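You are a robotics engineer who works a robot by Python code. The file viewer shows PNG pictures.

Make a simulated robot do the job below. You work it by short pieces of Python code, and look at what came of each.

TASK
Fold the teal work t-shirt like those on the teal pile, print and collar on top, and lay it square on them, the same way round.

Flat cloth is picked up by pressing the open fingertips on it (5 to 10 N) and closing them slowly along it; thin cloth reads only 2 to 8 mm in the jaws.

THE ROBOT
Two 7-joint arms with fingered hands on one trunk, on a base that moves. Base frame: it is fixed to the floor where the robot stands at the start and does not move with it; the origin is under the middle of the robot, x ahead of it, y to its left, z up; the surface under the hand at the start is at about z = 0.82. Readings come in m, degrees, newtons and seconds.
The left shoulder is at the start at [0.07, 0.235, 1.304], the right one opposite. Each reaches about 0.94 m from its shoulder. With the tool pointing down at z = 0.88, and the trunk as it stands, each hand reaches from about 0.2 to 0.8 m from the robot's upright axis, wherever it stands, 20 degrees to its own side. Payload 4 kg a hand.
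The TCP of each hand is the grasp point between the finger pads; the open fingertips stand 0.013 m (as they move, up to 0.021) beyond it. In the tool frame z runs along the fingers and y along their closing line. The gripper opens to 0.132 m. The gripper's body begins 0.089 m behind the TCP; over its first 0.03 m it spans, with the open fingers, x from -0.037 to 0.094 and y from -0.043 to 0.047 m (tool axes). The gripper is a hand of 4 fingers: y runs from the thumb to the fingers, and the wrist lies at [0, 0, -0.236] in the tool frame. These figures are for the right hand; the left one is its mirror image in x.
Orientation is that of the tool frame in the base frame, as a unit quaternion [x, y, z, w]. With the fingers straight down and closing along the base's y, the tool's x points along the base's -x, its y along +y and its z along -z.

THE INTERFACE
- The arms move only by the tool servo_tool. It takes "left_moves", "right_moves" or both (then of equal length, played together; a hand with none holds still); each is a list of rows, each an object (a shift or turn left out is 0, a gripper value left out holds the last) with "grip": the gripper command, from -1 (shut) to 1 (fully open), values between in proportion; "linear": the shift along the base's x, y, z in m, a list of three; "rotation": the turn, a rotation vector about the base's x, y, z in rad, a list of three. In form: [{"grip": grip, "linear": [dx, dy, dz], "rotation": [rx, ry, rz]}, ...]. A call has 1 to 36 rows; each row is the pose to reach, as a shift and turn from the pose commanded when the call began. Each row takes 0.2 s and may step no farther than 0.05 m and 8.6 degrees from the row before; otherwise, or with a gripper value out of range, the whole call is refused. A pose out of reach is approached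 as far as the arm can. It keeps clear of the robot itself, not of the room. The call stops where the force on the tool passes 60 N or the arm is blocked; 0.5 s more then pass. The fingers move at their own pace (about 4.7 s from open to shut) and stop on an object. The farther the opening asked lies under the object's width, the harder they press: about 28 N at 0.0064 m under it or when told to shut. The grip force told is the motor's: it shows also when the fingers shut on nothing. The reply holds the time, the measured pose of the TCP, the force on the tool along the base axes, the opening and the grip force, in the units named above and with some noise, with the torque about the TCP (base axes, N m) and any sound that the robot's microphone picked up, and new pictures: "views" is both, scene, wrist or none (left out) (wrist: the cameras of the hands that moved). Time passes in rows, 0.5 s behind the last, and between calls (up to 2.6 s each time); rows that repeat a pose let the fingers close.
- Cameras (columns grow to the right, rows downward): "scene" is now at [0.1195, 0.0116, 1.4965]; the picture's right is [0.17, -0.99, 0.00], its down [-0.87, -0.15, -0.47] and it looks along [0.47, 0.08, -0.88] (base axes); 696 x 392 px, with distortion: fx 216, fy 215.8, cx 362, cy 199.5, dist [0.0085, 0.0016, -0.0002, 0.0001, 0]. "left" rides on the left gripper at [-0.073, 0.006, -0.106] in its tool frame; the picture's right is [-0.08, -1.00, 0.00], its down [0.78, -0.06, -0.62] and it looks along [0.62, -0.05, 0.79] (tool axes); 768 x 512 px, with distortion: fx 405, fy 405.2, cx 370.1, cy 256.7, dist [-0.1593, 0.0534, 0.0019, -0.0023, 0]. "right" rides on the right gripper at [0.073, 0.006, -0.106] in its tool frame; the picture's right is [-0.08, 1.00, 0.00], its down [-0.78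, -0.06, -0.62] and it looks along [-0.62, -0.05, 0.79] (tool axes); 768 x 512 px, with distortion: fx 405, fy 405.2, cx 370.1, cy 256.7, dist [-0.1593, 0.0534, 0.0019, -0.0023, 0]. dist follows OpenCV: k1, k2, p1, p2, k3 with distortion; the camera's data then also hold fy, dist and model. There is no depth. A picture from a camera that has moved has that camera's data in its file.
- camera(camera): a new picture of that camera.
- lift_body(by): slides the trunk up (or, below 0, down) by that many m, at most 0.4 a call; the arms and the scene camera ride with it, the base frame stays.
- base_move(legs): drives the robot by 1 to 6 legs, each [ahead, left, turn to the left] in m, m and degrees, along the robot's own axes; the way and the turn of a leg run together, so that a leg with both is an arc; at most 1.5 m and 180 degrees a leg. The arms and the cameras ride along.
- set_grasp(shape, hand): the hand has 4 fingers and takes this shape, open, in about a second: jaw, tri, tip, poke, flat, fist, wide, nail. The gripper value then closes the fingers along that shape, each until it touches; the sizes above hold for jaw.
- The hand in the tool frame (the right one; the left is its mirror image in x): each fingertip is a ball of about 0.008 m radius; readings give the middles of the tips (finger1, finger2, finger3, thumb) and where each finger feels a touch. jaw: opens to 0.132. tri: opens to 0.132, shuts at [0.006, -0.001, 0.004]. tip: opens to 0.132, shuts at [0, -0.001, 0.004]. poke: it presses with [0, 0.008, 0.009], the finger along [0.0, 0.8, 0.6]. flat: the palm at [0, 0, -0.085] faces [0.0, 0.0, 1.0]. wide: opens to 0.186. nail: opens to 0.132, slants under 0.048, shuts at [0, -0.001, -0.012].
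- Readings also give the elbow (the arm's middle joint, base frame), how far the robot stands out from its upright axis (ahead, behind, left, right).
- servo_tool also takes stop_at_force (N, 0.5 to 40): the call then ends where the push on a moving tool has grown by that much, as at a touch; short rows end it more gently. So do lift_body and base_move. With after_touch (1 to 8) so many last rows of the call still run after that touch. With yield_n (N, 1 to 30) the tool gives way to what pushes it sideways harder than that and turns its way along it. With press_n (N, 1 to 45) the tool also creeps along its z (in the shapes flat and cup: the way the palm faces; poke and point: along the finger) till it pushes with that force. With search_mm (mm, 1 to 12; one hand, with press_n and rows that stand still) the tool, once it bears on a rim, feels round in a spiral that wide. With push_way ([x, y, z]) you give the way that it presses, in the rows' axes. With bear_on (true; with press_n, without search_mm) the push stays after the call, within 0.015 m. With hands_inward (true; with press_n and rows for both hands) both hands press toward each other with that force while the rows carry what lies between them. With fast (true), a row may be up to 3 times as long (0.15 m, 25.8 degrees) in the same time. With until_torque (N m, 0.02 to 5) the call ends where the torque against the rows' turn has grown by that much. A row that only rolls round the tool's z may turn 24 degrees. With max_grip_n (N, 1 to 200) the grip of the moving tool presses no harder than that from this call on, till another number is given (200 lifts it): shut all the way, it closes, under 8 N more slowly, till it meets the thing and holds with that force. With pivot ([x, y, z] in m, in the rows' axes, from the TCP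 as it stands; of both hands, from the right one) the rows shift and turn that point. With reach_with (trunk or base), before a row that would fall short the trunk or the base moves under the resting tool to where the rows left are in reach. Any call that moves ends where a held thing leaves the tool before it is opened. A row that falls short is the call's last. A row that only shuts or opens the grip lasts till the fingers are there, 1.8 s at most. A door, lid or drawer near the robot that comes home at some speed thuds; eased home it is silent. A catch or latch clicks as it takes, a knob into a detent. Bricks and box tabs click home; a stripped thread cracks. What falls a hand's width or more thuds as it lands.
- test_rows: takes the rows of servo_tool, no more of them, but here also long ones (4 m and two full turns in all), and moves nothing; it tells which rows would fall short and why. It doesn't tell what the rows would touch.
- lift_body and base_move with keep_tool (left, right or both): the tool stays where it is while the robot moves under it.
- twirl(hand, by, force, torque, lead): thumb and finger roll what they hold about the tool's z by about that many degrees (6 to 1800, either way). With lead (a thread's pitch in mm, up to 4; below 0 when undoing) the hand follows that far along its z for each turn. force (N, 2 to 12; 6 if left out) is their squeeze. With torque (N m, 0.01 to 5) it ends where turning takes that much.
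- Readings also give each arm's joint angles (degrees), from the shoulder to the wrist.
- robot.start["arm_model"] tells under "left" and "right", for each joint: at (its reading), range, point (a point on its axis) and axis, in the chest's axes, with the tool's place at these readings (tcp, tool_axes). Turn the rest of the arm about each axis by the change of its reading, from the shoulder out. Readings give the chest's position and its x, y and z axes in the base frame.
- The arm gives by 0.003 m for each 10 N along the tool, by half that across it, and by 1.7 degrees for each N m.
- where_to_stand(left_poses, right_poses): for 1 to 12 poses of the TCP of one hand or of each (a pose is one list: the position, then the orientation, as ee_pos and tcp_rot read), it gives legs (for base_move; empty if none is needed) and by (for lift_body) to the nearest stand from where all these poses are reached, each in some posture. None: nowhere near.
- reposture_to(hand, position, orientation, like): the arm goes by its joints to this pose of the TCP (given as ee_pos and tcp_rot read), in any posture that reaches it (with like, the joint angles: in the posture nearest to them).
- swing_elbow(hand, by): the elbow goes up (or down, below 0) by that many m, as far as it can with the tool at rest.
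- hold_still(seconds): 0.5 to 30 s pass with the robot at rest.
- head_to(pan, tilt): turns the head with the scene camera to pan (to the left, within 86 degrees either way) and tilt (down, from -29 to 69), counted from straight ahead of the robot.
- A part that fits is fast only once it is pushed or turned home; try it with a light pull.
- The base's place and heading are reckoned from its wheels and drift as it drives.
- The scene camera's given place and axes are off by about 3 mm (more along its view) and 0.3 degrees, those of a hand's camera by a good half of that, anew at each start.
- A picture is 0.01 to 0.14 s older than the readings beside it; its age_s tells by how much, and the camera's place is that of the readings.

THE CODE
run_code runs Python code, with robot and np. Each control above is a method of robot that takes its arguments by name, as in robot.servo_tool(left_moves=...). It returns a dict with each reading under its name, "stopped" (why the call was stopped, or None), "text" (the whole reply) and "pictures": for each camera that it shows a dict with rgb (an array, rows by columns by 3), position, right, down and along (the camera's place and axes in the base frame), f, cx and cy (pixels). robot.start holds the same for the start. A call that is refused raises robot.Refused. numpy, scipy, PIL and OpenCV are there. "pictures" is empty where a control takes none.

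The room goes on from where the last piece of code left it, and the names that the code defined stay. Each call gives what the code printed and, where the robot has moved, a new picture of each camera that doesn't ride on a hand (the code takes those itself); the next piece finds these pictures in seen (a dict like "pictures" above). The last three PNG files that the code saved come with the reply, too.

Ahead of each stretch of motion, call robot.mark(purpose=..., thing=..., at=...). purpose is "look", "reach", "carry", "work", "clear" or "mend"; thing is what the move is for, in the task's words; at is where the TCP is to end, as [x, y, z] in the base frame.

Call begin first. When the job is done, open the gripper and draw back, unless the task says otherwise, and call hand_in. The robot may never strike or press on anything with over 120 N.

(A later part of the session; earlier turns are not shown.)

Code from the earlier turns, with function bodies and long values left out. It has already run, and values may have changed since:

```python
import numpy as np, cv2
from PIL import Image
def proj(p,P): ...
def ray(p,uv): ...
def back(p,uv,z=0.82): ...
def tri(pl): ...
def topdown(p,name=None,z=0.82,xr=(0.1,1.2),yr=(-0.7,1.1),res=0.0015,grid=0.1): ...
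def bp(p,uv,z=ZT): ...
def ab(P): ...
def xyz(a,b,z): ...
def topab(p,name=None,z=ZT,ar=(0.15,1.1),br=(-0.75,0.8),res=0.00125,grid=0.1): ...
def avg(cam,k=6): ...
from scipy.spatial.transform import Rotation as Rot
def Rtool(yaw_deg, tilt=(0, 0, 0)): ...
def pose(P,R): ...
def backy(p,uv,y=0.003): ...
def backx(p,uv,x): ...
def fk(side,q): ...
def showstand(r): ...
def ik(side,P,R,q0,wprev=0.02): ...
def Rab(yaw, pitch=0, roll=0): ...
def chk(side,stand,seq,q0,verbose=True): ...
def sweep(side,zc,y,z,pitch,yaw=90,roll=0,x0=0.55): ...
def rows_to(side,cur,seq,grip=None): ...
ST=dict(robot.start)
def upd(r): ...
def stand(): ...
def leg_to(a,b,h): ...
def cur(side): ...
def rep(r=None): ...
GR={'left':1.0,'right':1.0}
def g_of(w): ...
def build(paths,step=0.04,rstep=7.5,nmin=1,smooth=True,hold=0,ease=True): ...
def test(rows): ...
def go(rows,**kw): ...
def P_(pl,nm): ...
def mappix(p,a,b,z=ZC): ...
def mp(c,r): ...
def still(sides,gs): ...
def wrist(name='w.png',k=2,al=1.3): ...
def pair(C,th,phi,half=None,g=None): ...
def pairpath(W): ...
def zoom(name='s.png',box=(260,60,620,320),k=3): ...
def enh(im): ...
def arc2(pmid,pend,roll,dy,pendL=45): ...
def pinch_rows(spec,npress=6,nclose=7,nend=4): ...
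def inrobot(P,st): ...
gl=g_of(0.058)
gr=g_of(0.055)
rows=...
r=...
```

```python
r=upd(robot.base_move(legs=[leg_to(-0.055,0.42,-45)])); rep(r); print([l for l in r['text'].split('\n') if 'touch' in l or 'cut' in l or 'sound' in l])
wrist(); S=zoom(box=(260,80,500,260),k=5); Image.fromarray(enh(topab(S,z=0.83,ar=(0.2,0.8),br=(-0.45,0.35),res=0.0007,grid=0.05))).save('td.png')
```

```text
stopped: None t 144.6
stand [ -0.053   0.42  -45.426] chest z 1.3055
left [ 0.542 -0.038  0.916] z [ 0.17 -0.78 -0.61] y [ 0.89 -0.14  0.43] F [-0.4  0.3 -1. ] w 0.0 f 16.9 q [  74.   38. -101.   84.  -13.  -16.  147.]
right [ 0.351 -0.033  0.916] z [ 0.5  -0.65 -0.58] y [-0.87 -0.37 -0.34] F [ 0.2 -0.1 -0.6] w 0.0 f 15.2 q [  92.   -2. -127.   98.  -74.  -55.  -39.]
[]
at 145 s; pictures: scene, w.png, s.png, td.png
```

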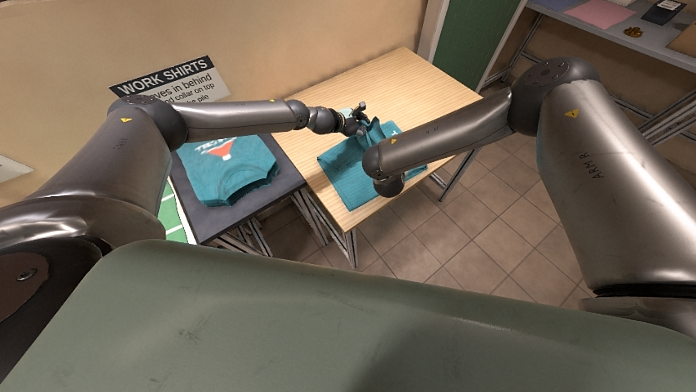

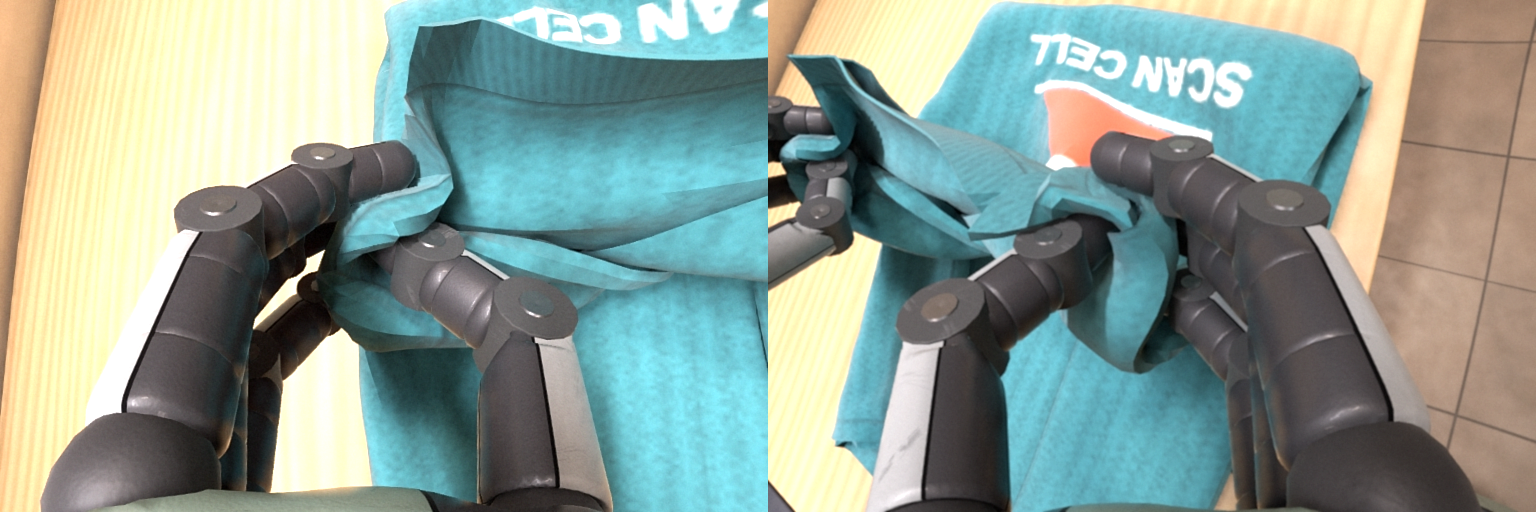

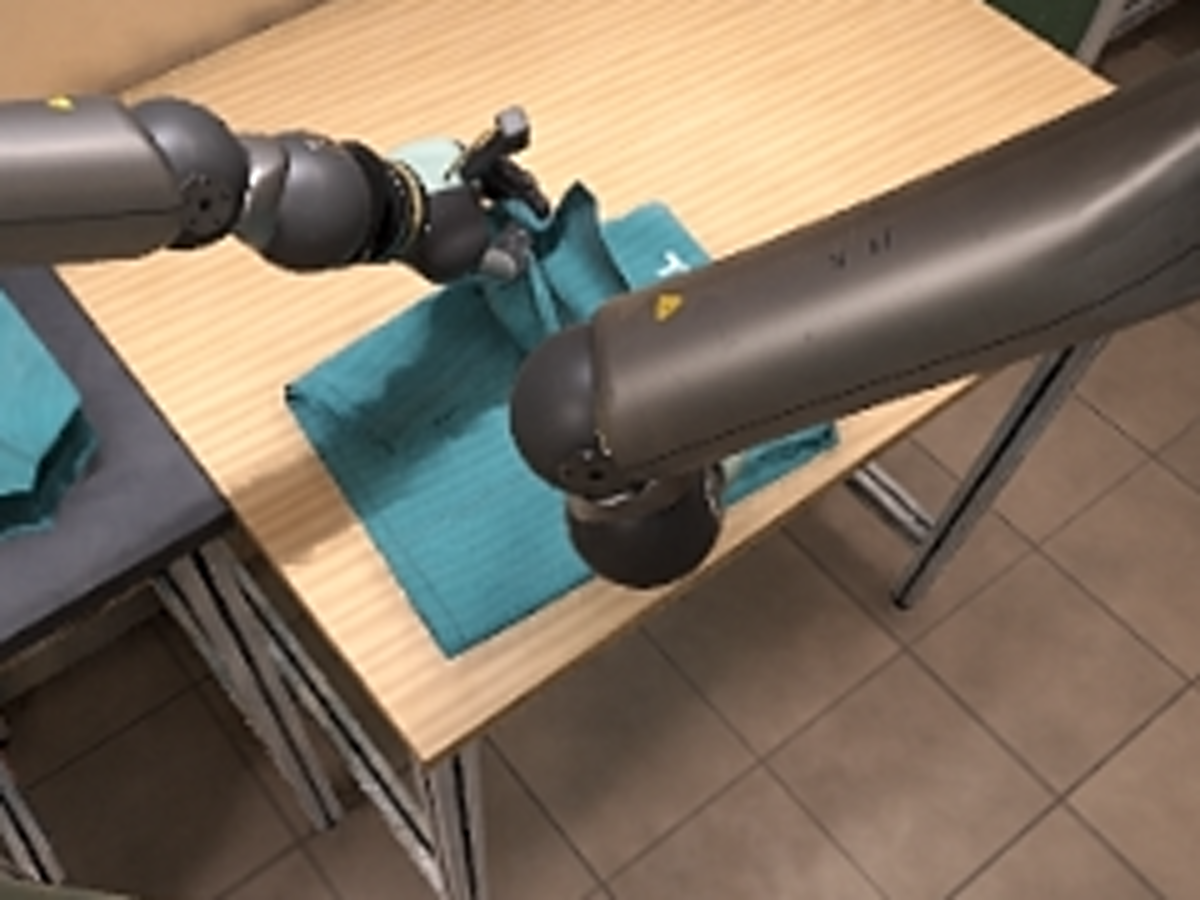

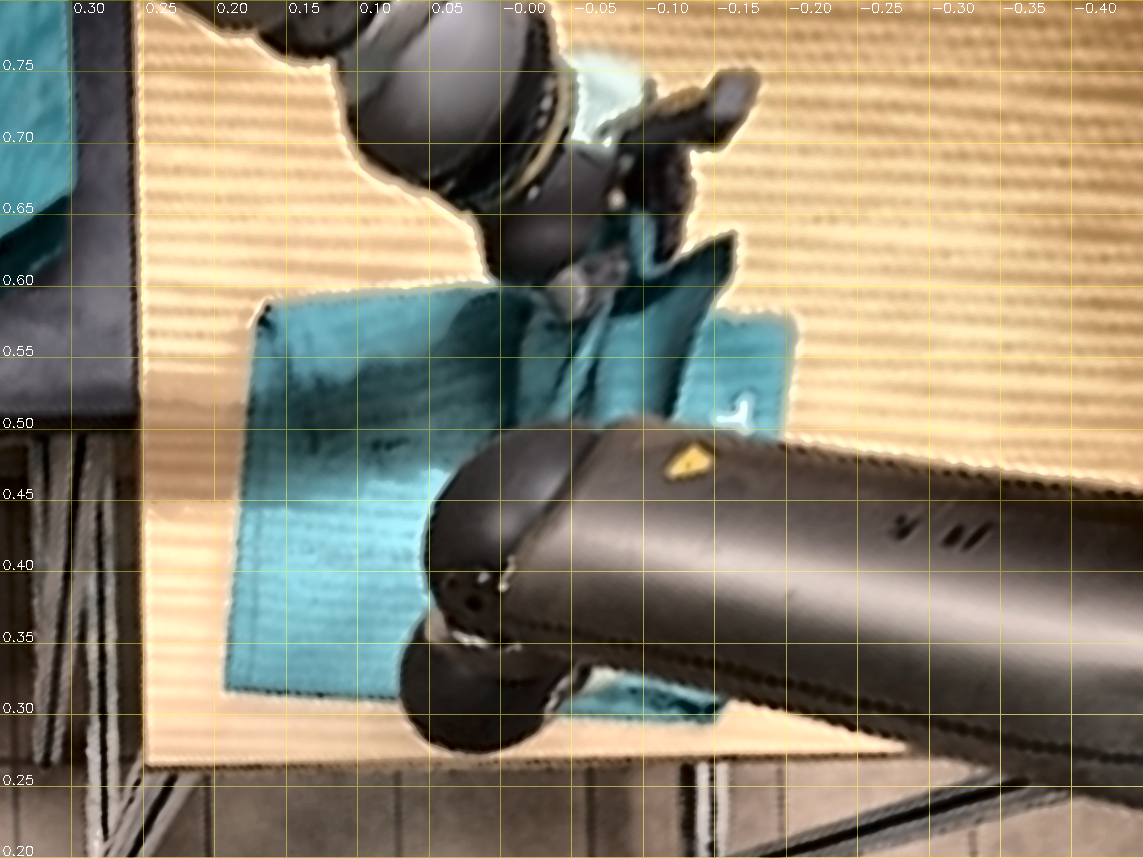

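```python
R8=avg('right',3); L8=avg('left',3)
a1=topab(L8,z=0.842,ar=(0.25,0.65),br=(-0.3,0.1),res=0.0007,grid=0.05); a2=topab(R8,z=0.842,ar=(0.25,0.65),br=(-0.3,0.1),res=0.0007,grid=0.05)
Image.fromarray(np.hstack([a1,a2])).save('td.png')
for b1 in (0.56,0.6):
    st1=(-0.055,b1,-45.4,1.305)
    qL=np.array(ST['left_joint angles']); qR=np.array(ST['right_joint angles'])
    chk('left',st1,[((0.55,0.08,0.915),Rab(245,15,-70)),((0.55,0.11,0.91),Rab(245,22,-92)),((0.53,0.2,0.92),Rab(245,22,-92))],qL)
    chk('right',st1,[((0.36,0.08,0.915),Rab(90,32,-70)),((0.36,0.11,0.91),Rab(90,35,-95)),((0.33,0.18,0.92),Rab(90,38,-95))],qR)
```

```text
l [0.55 0.08 0.92] rel [ 0.76  0.09 -0.39] err 0.000 0.0 [ 54.  36. -86.  77.   9. -13. 129.] margin 43 elb [ 0.31  0.41 -0.17]
l [0.55 0.11 0.91] rel [ 0.74  0.11 -0.39] err 0.000 0.0 [ 36.  29. -75.  68.  36.   3. 121.] margin 48 elb [ 0.26  0.38 -0.25]
l [0.53 0.2  0.92] rel [ 0.66  0.16 -0.38] err 0.000 0.0 [ 26.  42. -71.  86.  39.   1. 116.] margin 45 elb [ 0.2   0.45 -0.24]
r [0.36 0.08 0.92] rel [ 0.63 -0.04 -0.39] err 0.002 0.3 [  87.  -19. -147.   82.  -84.  -57.  -26.] margin 0 elb [ 0.39 -0.11 -0.04]
r [0.36 0.11 0.91] rel [ 0.61 -0.02 -0.39] err 0.000 0.0 [  65.   -2. -125.   75.  -54. -110.  -90.] margin 5 elb [ 0.37 -0.2  -0.16]
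r [0.33 0.18 0.92] rel [ 0.54  0.01 -0.38] err 0.002 0.3 [  74.   -7. -145.   91.   -1. -115. -128.] margin 0 elb [ 0.39 -0.17 -0.12]
l [0.55 0.08 0.92] rel [ 0.79  0.07 -0.39] err 0.000 0.0 [ 55.  29. -85.  68.   7. -12. 129.] margin 43 elb [ 0.33  0.37 -0.18]
l [0.55 0.11 0.91] rel [ 0.77  0.09 -0.39] err 0.000 0.0 [ 38.  22. -73.  60.  33.   4. 121.] margin 45 elb [ 0.28  0.34 -0.26]
l [0.53 0.2  0.92] rel [ 0.69  0.14 -0.38] err 0.000 0.0 [ 28.  36. -69.  81.  35.   1. 115.] margin 49 elb [ 0.22  0.42 -0.26]
r [0.36 0.08 0.92] rel [ 0.66 -0.07 -0.39] err 0.000 0.0 [  78.    8. -121.   87.  -58.  -83.  -78.] margin 26 elb [ 0.4  -0.26 -0.09]
r [0.36 0.11 0.91] rel [ 0.64 -0.05 -0.39] err 0.000 0.0 [  69.   -1. -130.   74.  -54. -104.  -86.] margin 11 elb [ 0.38 -0.21 -0.14]
r [0.33 0.18 0.92] rel [ 0.57 -0.02 -0.38] err 0.000 0.0 [  68.    2. -129.   88.  -43. -115. -100.] margin 0 elb [ 0.38 -0.22 -0.15]
at 145 s; pictures: td.png
```

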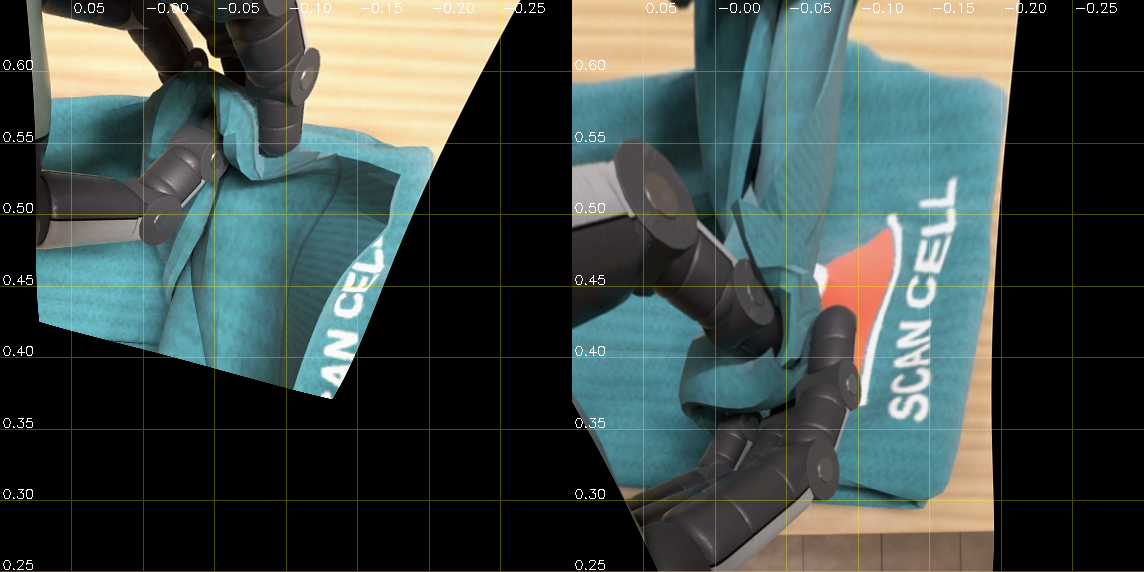

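```python
def endpath(sh,bR=(32,35,35),phi=90,zE=0.885):
    L=[((0.542,0.042+sh,0.916),Rab(245,10,-52)),((0.547,0.08+sh,0.91),Rab(245,16,-70)),((0.55,0.125+sh,0.895),Rab(245,22,-phi+4)),((0.552,0.15+sh,zE),Rab(245,24,-phi)),((0.545,0.22+sh,zE+0.01),Rab(245,24,-phi))]
    R=[((0.351,0.047+sh,0.916),Rab(90,30,-48)),((0.356,0.08+sh,0.91),Rab(90,bR[0],-70)),((0.358,0.122+sh,0.895),Rab(90,bR[1],-phi+4)),((0.36,0.147+sh,zE),Rab(90,bR[2],-phi)),((0.33,0.19+sh,zE+0.01),Rab(90,bR[2]+3,-phi))]
    return {'left':L,'right':R}
for sh in (-0.13,-0.15,-0.18):
    for bR in [(32,35,35),(38,42,42),(28,25,22)]:
        print(sh,bR,end=' '); test(build(endpath(sh,bR),step=0.025,rstep=6))
```

```text
-0.13 (32, 35, 35) 14 rows: every row is in reach
-0.13 (38, 42, 42) 14 rows: every row is in reach
-0.13 (28, 25, 22) 14 rows: right hand would fall short: row 13, 14 (row 13: joint 6 at its end (1 is at the shoulder); short by 0.017 m and 1.0 degrees; the last pose is in reach with the trunk moved by 0.05 m; with reach_with the robot looks for a place from which the rows are in reach)
-0.15 (32, 35, 35) 15 rows: every row is in reach
-0.15 (38, 42, 42) 15 rows: every row is in reach
-0.15 (28, 25, 22) 15 rows: right hand would fall short: row 14, 15 (row 14: joint 6 at its end (1 is at the shoulder); short by 0.007 m and 0.0 degrees; the last pose is in reach with the trunk moved by 0.05 m; with reach_with the robot looks for a place from which the rows are in reach)
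-0.18 (32, 35, 35) 16 rows: every row is in reach
-0.18 (38, 42, 42) 16 rows: every row is in reach
-0.18 (28, 25, 22) 16 rows: every row is in reach
at 145 s; pictures: scene
```

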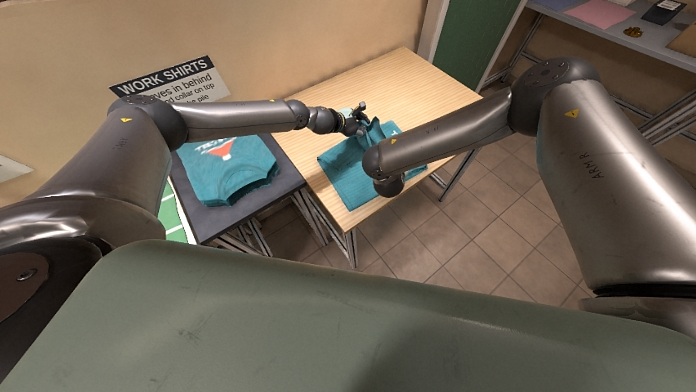

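```python
for sh in (-0.08,-0.05,0.0):
    for bR in [(35,38,38),(40,45,45)]:
        print(sh,bR,end=' '); test(build(endpath(sh,bR),step=0.025,rstep=6))
```

```text
-0.08 (35, 38, 38) 12 rows: right hand would fall short: row 12 (row 12: joint 6 at its end (1 is at the shoulder); short by 0.011 m and 0.0 degrees; another posture of the arm reaches the last pose; with reach_with the robot looks for a place from which the rows are in reach)
-0.08 (40, 45, 45) 12 rows: every row is in reach
-0.05 (35, 38, 38) 13 rows: right hand would fall short: row 12, 13 (row 12: joint 6 at its end (1 is at the shoulder); short by 0.016 m and 1.0 degrees; another posture of the arm reaches the last pose; with reach_with the robot looks for a place from which the rows are in reach)
-0.05 (40, 45, 45) 14 rows: right hand would fall short: row 14 (row 14: joint 3, 6 at its end (1 is at the shoulder); short by 0.005 m and 0.0 degrees; another posture of the arm reaches the last pose; with reach_with the robot looks for a place from which the rows are in reach)
0.0 (35, 38, 38) 15 rows: right hand would fall short: row 12, 13, 14, 15 (row 12: joint 6 at its end (1 is at the shoulder); short by 0.008 m and 1.0 degrees; no clear posture reaches the last pose from here; it does with the base 0.071 m ahead and 0.071 to the left; it does with the tool turned by [0.0, 0.0, 15.0] degrees about the base axes; with reach_with the robot looks for a place from which the rows are in reach)
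0.0 (40, 45, 45) 16 rows: right hand would fall short: row 15, 16 (row 15: joint 3, 6 at its end (1 is at the shoulder); short by 0.016 m and 1.0 degrees; another posture of the arm reaches the last pose; with reach_with the robot looks for a place from which the rows are in reach)
at 145 s; pictures: scene
```

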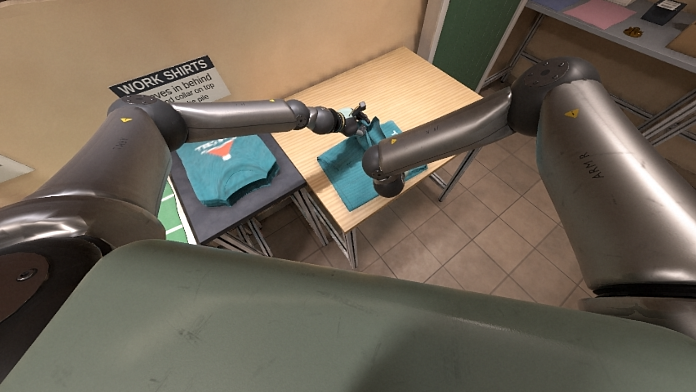

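```python
r=upd(robot.base_move(legs=[leg_to(-0.053,0.50,-45.4)])); rep(r)
L=[((0.547,0.082,0.912),Rab(245,16,-70)),((0.55,0.122,0.897),Rab(245,22,-88))]
R=[((0.356,0.078,0.912),Rab(90,35,-70)),((0.358,0.115,0.897),Rab(90,38,-90))]
rows=build({'left':L,'right':R},step=0.02,rstep=6)
if test(rows):
    r=go(rows); L8,R8=wrist(); S=zoom(box=(260,80,500,260),k=5); Image.fromarray(enh(topab(S,z=0.84,ar=(0.2,0.8),br=(-0.45,0.35),res=0.0007,grid=0.05))).save('td.png')
```

```text
stopped: None t 146.6
stand [ -0.052   0.501 -45.426] chest z 1.3053
left [0.543 0.044 0.916] z [ 0.17 -0.78 -0.61] y [ 0.89 -0.14  0.43] F [ 0.   0.3 -0.8] w 0.0 f 16.0 q [  74.   38. -101.   84.  -13.  -16.  147.]
right [0.353 0.049 0.916] z [ 0.5  -0.65 -0.58] y [-0.87 -0.37 -0.34] F [-0.4  0.4 -1.2] w 0.0 f 15.3 q [  92.   -2. -127.   98.  -74.  -55.  -39.]
9 rows: every row is in reach
stopped: None t 150.8
stand [ -0.052   0.501 -45.426] chest z 1.3057
left [0.549 0.121 0.898] z [ 0.38 -0.93 -0.03] y [0.84 0.33 0.43] F [ 0.  -0.1 -1. ] w 0.0 f 15.8 q [  47.   41. -102.   79.   50.   -9.  131.]
right [0.357 0.114 0.897] z [ 0.61 -0.79 -0.  ] y [-0.79 -0.61 -0.  ] F [-0.2 -0.1  0. ] w 0.0 f 15.5 q [  63.   -3. -124.   82.  -49. -113.  -95.]
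["left joints allow a turn about the tool's z of: [320.0, -120.0]", "right joints allow a turn about the tool's z of: [300.0, -80.0]"]
at 151 s; pictures: scene, w.png, s.png, td.png
```

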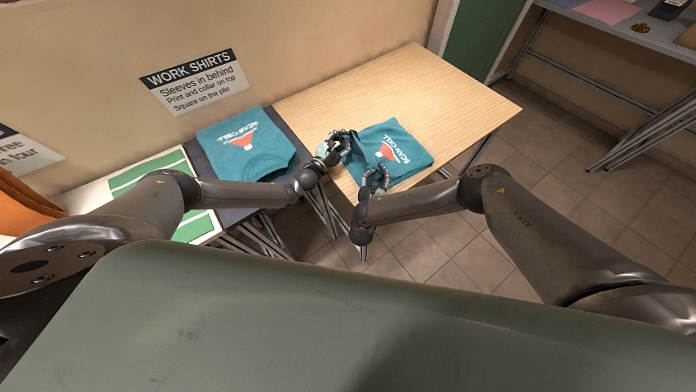

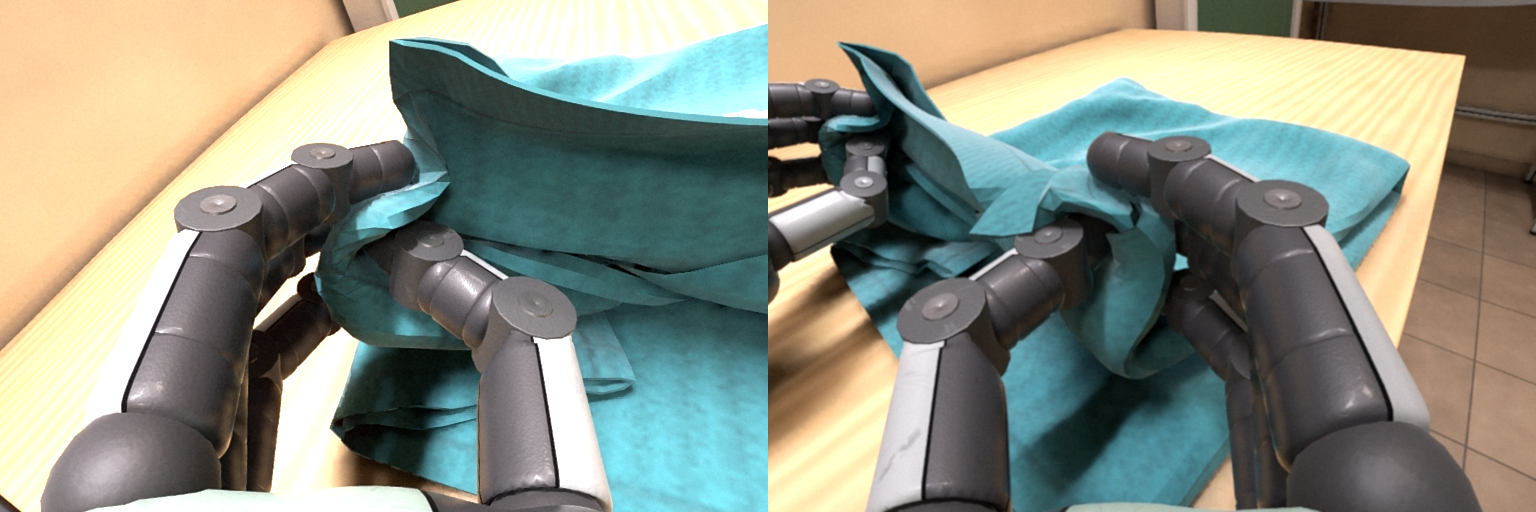

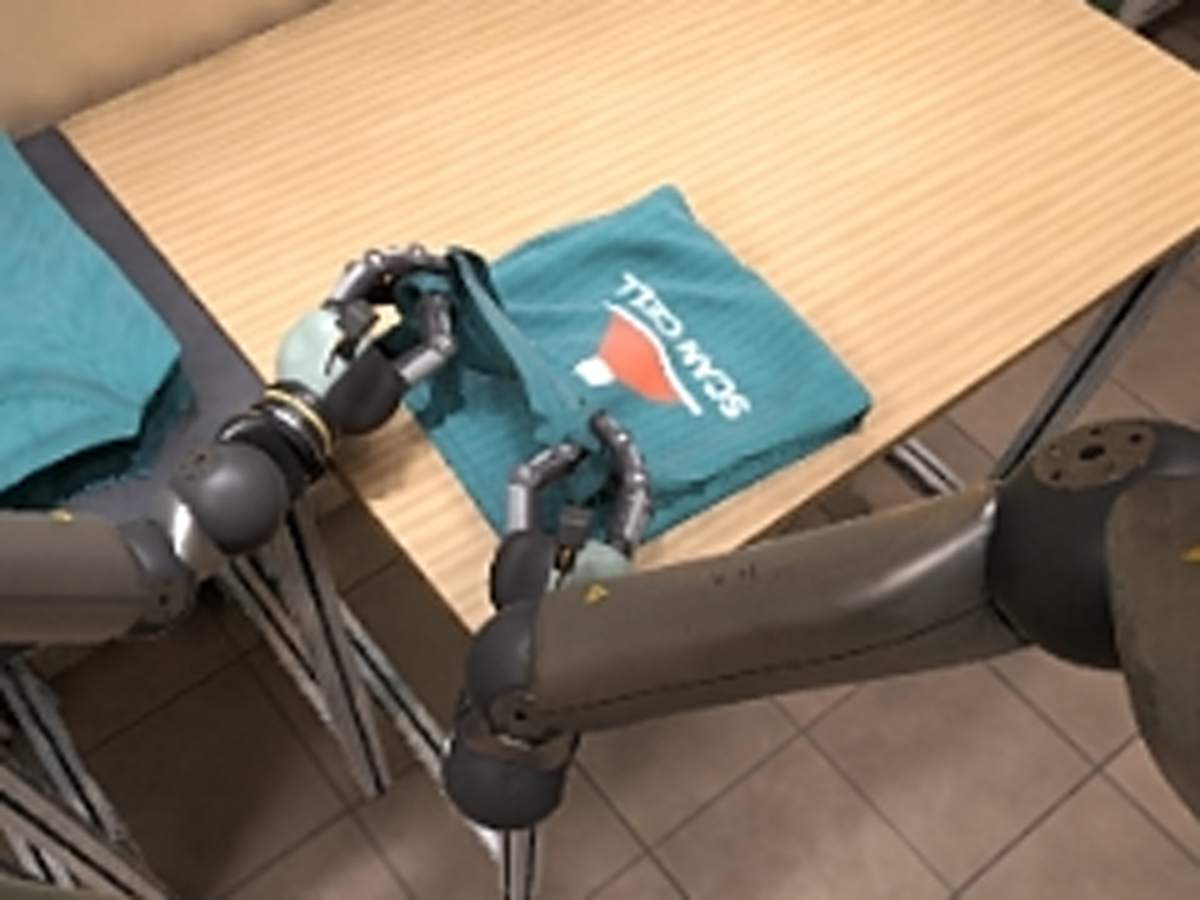

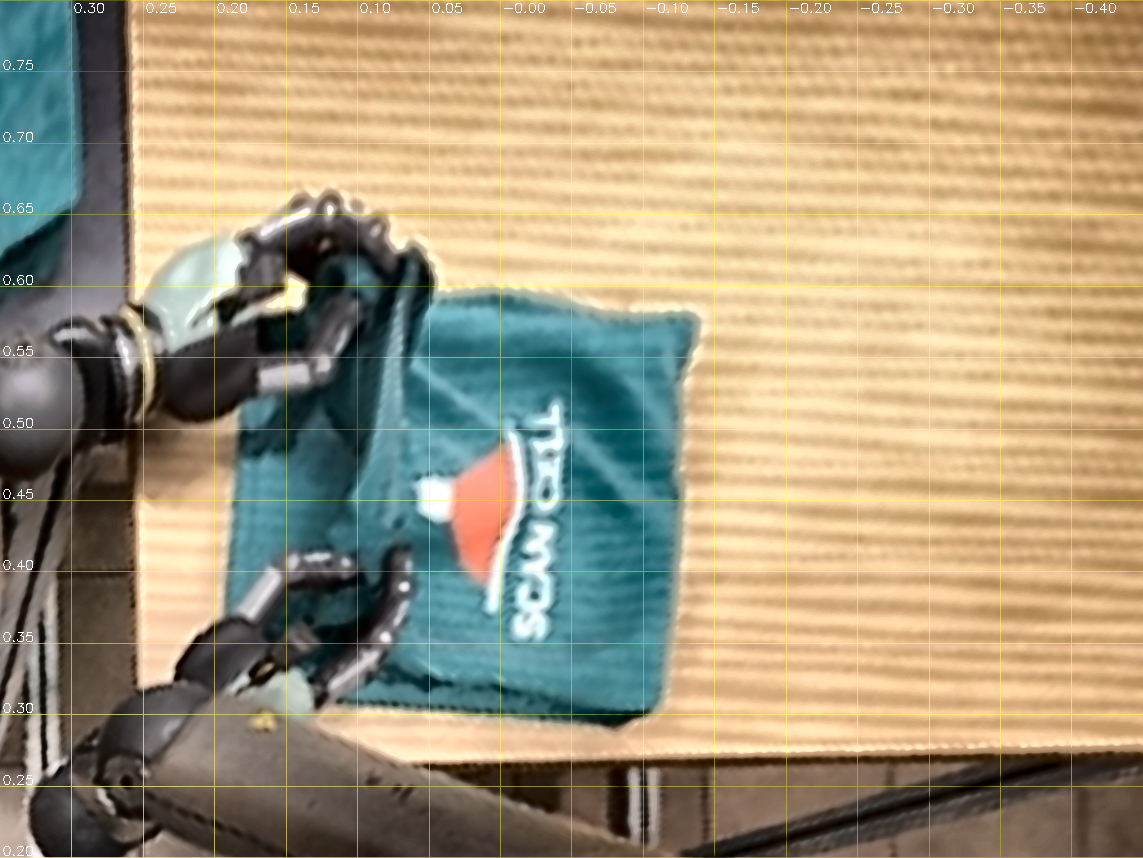

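```python
g35=g_of(0.04)
L=[((0.551,0.148,0.884),Rab(245,24,-91))]; R=[((0.358,0.142,0.884),Rab(90,42,-94))]
L2=L+[((0.552,0.158,0.883),Rab(245,24,-91),g35),((0.535,0.205,0.887),Rab(245,24,-88),g35),((0.515,0.245,0.905),Rab(245,24,-80),g35)]
R2=R+[((0.352,0.152,0.883),Rab(90,43,-94),g35),((0.315,0.19,0.888),Rab(90,47,-90),g35),((0.285,0.215,0.905),Rab(90,48,-80),g35)]
if test(build({'left':L2,'right':R2},step=0.015,rstep=5)):
    r=go(build({'left':L,'right':R},step=0.012,rstep=5),stop_at_force=12)
    L8,R8=wrist(); S=zoom(box=(260,80,500,260),k=5)
```

```text
11 rows: right hand would fall short: row 7, 8, 9, 10, 11 (row 7: joint 3, 6 at its end (1 is at the shoulder); short by 0.008 m and 1.0 degrees; another posture of the arm reaches the last pose; with reach_with the robot looks for a place from which the rows are in reach)
at 151 s; pictures: scene
```

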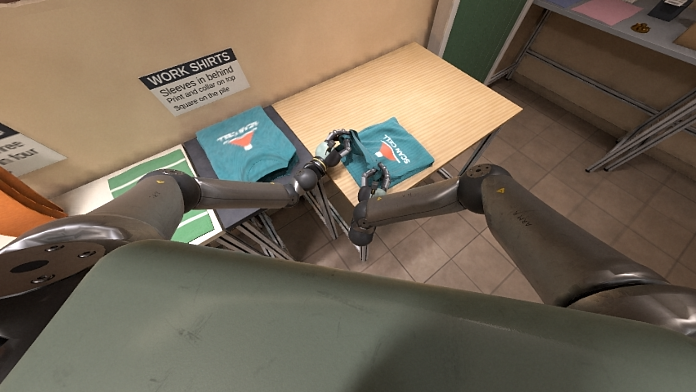

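```python
opts=[[((0.352,0.152,0.883),Rab(90,48,-92),g35),((0.315,0.185,0.89),Rab(90,56,-86),g35),((0.285,0.205,0.91),Rab(90,58,-72),g35)],
      [((0.352,0.152,0.884),Rab(90,44,-90),g35),((0.32,0.185,0.895),Rab(90,46,-76),g35),((0.29,0.205,0.915),Rab(90,48,-62),g35)],
      [((0.352,0.15,0.884),Rab(90,48,-90),g35),((0.315,0.175,0.893),Rab(90,52,-78),g35),((0.28,0.19,0.915),Rab(90,54,-62),g35)]]
good=[]
for o in opts:
    good.append(test(build({'left':L2,'right':R+o},step=0.015,rstep=5)))
```

```text
11 rows: every row is in reach
11 rows: every row is in reach
12 rows: every row is in reach
at 151 s; pictures: scene
```

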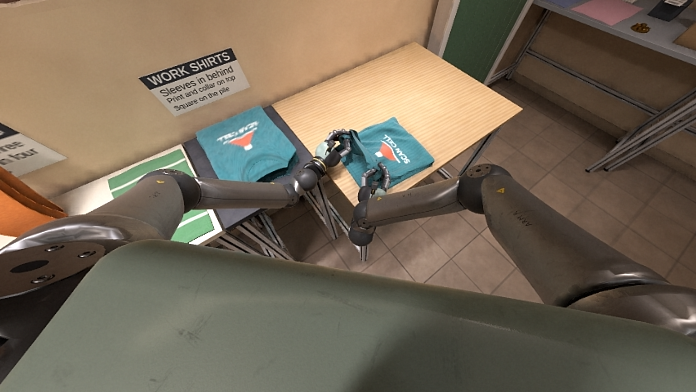

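```python
r=go(build({'left':L,'right':R},step=0.012,rstep=5),stop_at_force=12)
L8,R8=wrist('w0.png')
if not r['stopped']:
    robot.mark(purpose='clear',thing='teal work t-shirt, halved',at=[float(v) for v in xyz(0.515,0.245,0.905)])
    sv=dict(GR); GR.update(left=g35,right=g35)
    rows=build({'left':L2[1:],'right':opts[1]},step=0.02,rstep=6); GR.update(sv)
    pre=still(('left','right'),[g_of(0.02),g35]); rows={k:pre[k]+rows[k] for k in rows}
    r=go(rows); L8,R8=wrist(); S=zoom(box=(260,80,500,260),k=5)
```

```text
stopped: None t 152.6
stand [ -0.052   0.501 -45.426] chest z 1.3057
left [0.552 0.148 0.883] z [ 0.41 -0.91  0.02] y [0.83 0.38 0.42] F [ 0.   0.1 -0.9] w 0.0 f 16.2 q [  42.   40. -101.   76.   56.   -6.  131.]
right [0.358 0.142 0.884] z [ 0.67 -0.74  0.06] y [-0.74 -0.67  0.05] F [-0.3 -0.4  0.3] w 0.0 f 16.0 q [  61.   -7. -129.   78.  -49. -114.  -94.]
["left joints allow a turn about the tool's z of: [320.0, -120.0]", "right joints allow a turn about the tool's z of: [290.0, -80.0]"]
stopped: None t 156.2
stand [ -0.052   0.501 -45.426] chest z 1.3051
left [0.515 0.245 0.906] z [ 0.41 -0.9  -0.16] y [0.83 0.29 0.47] F [ 0.8  0.2 -1. ] w 0.0392 f 0.0 q [  46.   59. -109.  104.   54.  -15.  119.]
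right [0.29  0.205 0.915] z [ 0.74 -0.59 -0.31] y [-0.67 -0.66 -0.35] F [-0.9  0.1  0. ] w 0.04 f 0.0 q [  63.    8. -117.  114.  -47. -110.  -89.]
["left joints allow a turn about the tool's z of: [300.0, -50.0]", "right joints allow a turn about the tool's z of: [290.0, -90.0]"]
at 156 s; pictures: scene, w0.png, w.png, s.png
```

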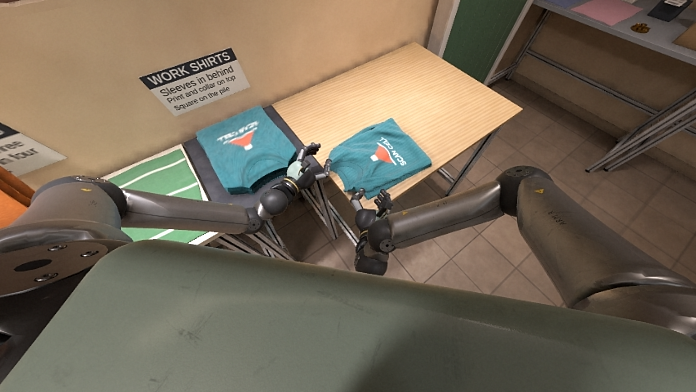

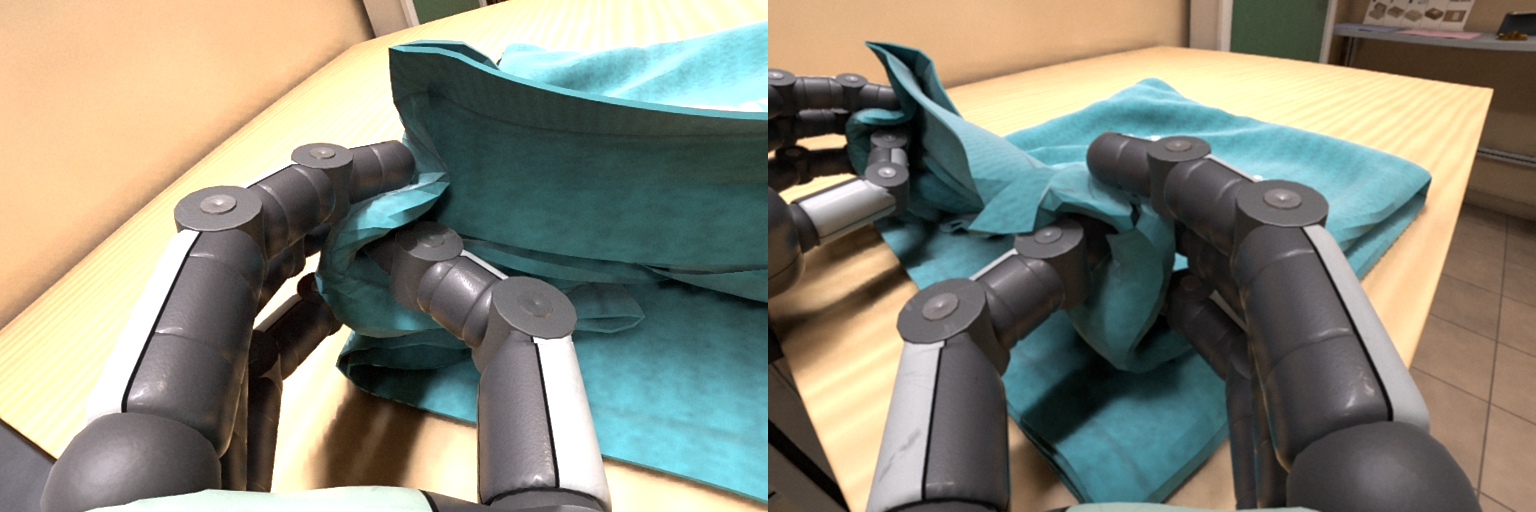

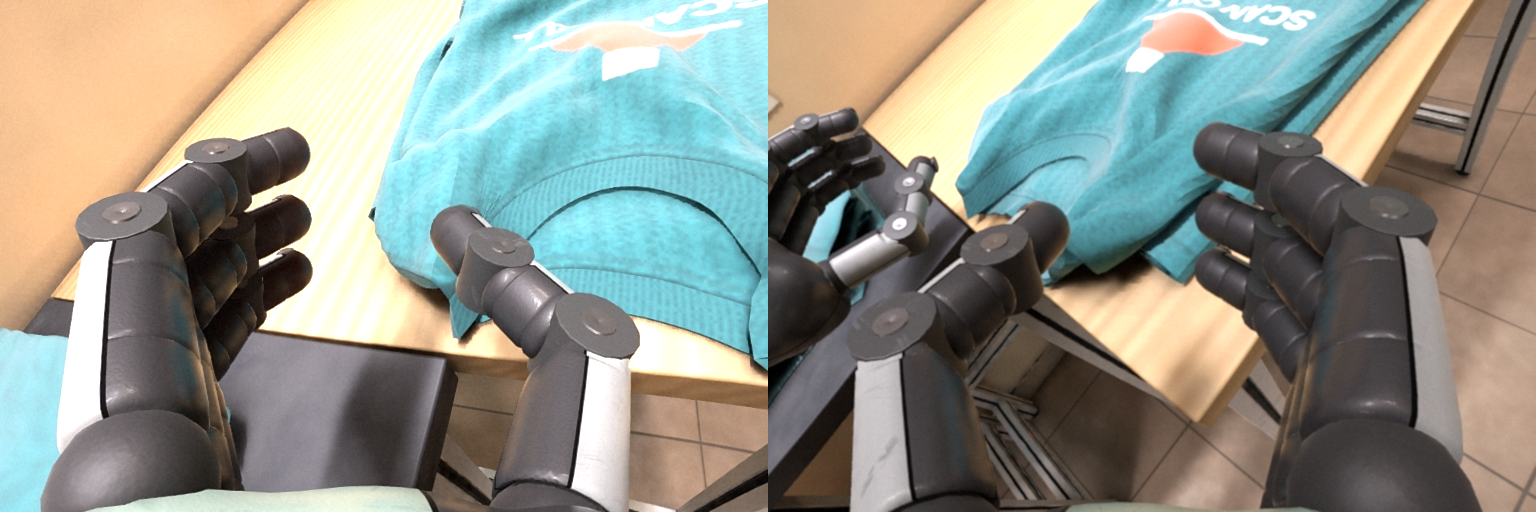

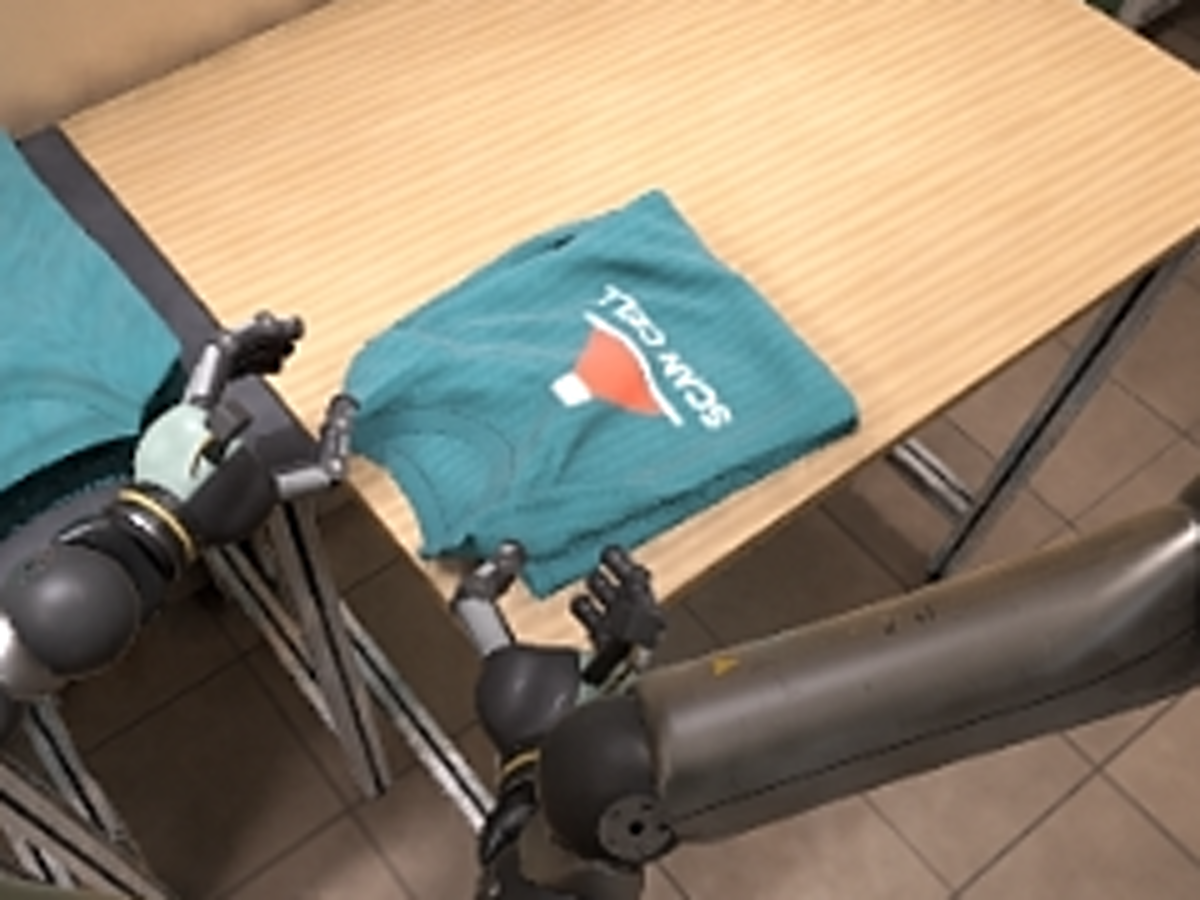

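```python
S9=avg('scene',12); L9=avg('left',5); R9=avg('right',5)
Image.fromarray(enh(topab(S9,z=0.845,ar=(0.22,1.02),br=(-0.2,0.7),res=0.0008,grid=0.05))).save('td.png')
Image.fromarray(enh(topab(L9,z=0.845,ar=(0.25,0.65),br=(-0.17,0.3),res=0.0005,grid=0.05))).save('td2.png')
Image.fromarray(enh(topab(R9,z=0.84,ar=(0.25,0.65),br=(-0.17,0.3),res=0.0005,grid=0.05))).save('td3.png')
```

```text
at 156 s; pictures: td.png, td2.png, td3.png
```

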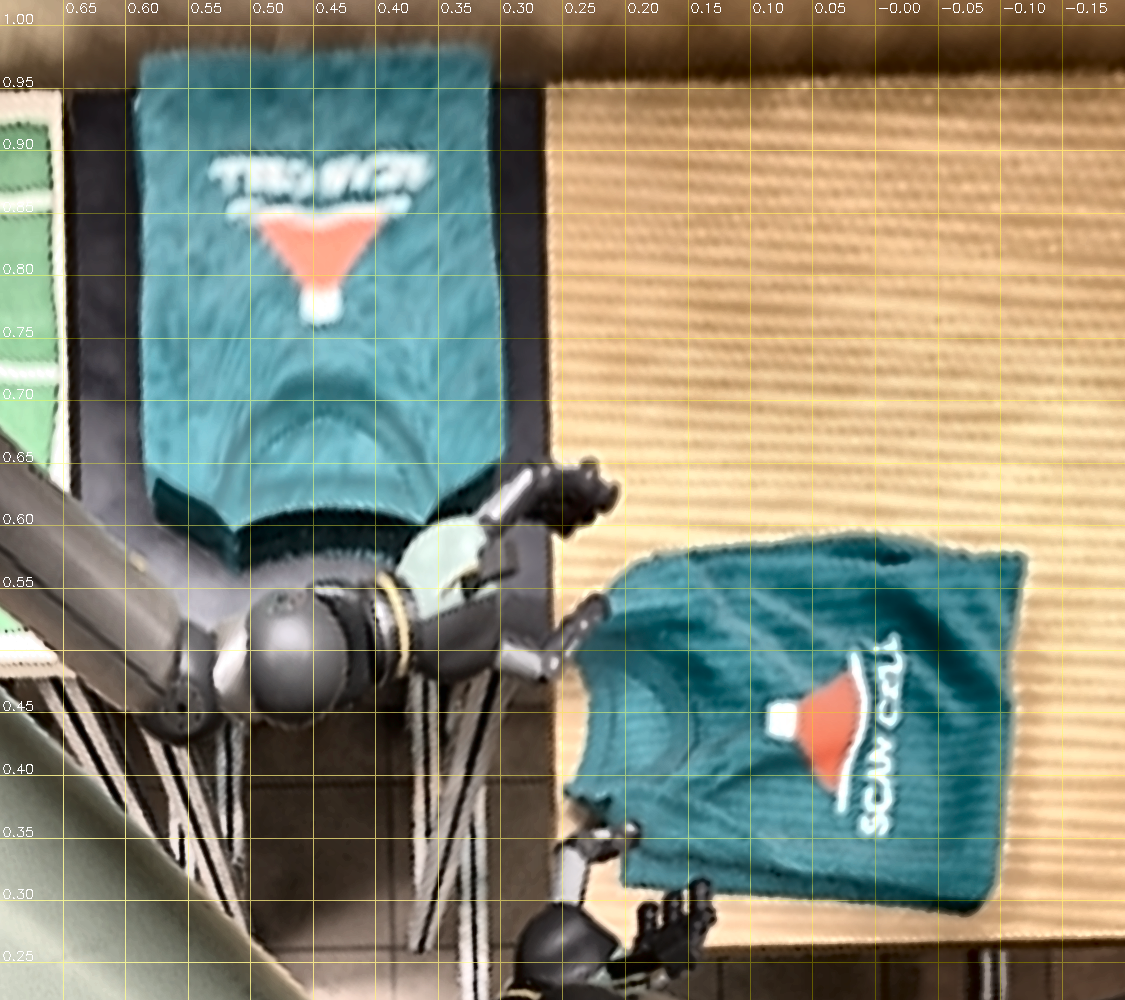

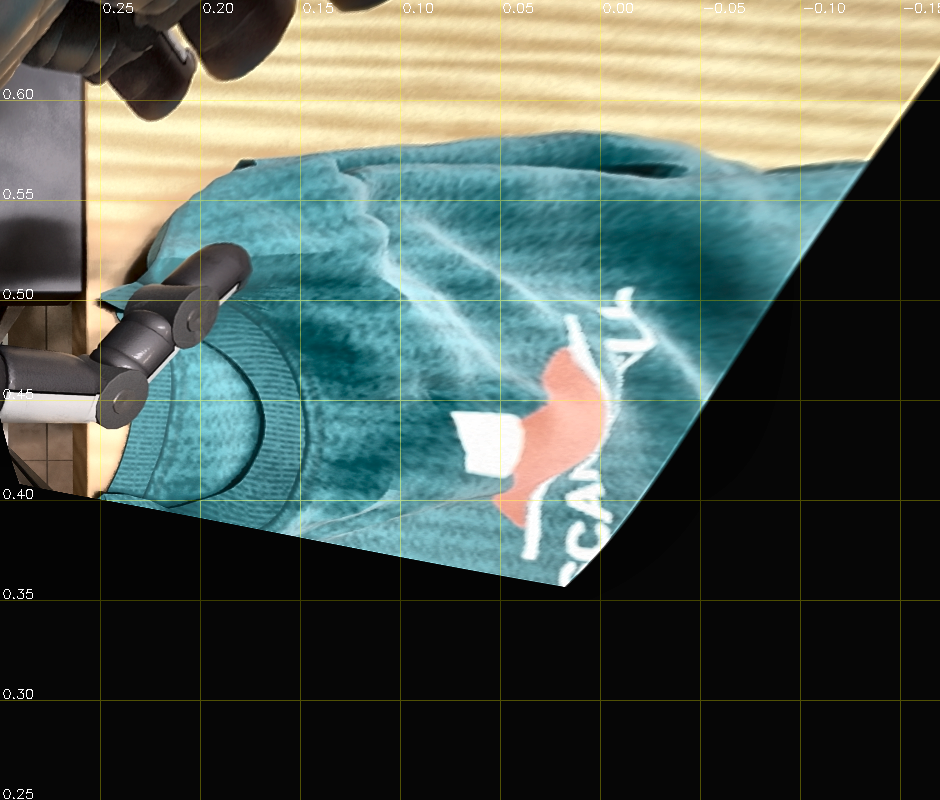

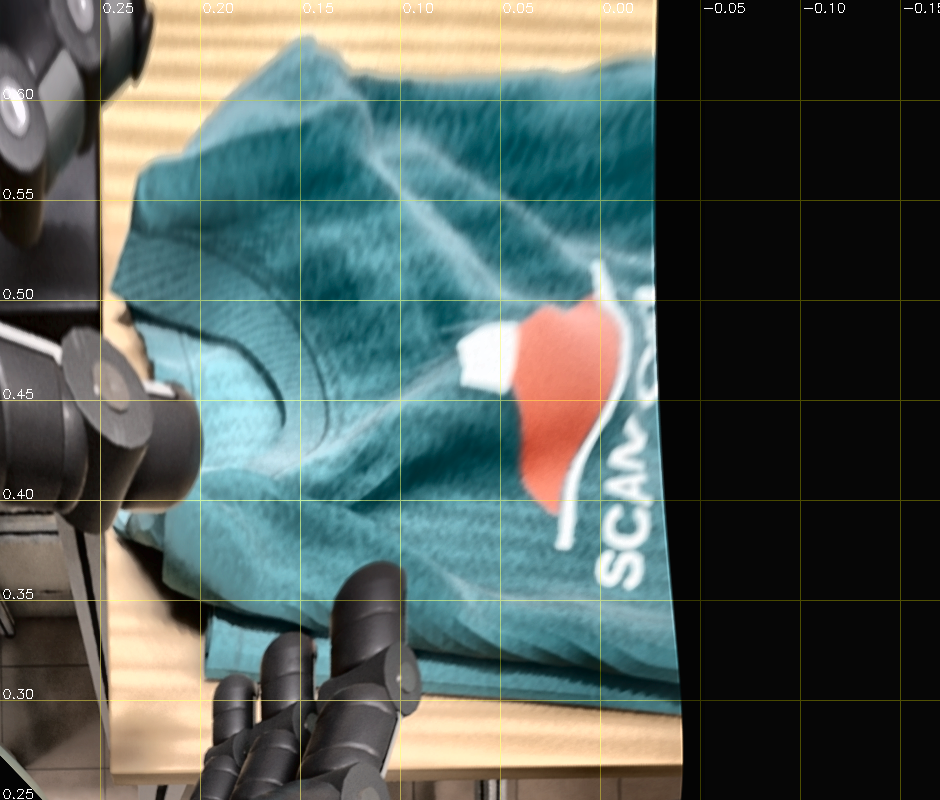

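```python
cam={'position':np.array([-0.073,0.006,-0.106]),'right':np.array([-0.08,-1.0,0.0]),'down':np.array([0.78,-0.06,-0.62]),'along':np.array([0.62,-0.05,0.79]),'f':405,'fy':405.2,'cx':370.1,'cy':256.7,'dist':L9['dist']}
for nm,pts in [('open .069',[((85,220),-0.032),((170,152),-0.032),((540,249),-0.009),((627,332),-0.009)]),('open .039',[((120,212),-0.032),((215,148),-0.032),((497,246),-0.009),((595,319),-0.009)]),('shut',[((218,203),-0.032),((322,152),-0.032),((435,240),-0.009),((537,303),-0.009)])]:
    print(nm,[backx(cam,uv,x).round(3)[1:] for uv,x in pts])
def Rout(yaw,tilt):
    # tilt>0 lowers the finger side (+y tool), tilt<0 lowers the thumb side
    return Rab(yaw)*Rot.from_euler('x',tilt,degrees=True)
for tl in (7,-7): 
    M=Rout(90,tl).as_matrix(); print(tl,M[:,1].round(2),M[:,2].round(2))
g62=g_of(0.062)
RL=Rout(118,-6); RR=Rout(62,6)
PL=np.array([0.532,0.142,0.85]); PR=np.array([0.351,0.148,0.85])
path={'left':[((0.52,0.235,0.95),Rab(215,15,-45),g62),(PL+[0,0,0.08],RL,g62),(PL,RL,g62)],
      'right':[((0.30,0.19,0.95),Rab(80,30,-35),g62),(PR+[0,0,0.08],RR,g62),(PR,RR,g62)]}
test(build(path,step=0.04,rstep=8))
```

```text
open .069 [array([ 0.054, -0.048]), array([ 0.05 , -0.019]), array([-0.048, -0.016]), array([-0.06 , -0.047])]
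open .039 [array([ 0.049, -0.045]), array([ 0.04 , -0.015]), array([-0.035, -0.016]), array([-0.053, -0.043])]
shut [array([ 0.032, -0.04 ]), array([ 0.014, -0.014]), array([-0.017, -0.015]), array([-0.04 , -0.038])]
7 [-0.99  0.   -0.12] [ 0.12 -0.   -0.99]
-7 [-0.99  0.    0.12] [-0.12  0.   -0.99]
24 rows: right hand would fall short: row 22, 23, 24 (row 22: the arm would meet the robot's body; short by 0.007 m and 0.0 degrees; another posture of the arm reaches the last pose; with reach_with the robot looks for a place from which the rows are in reach)
at 156 s; pictures: scene
```

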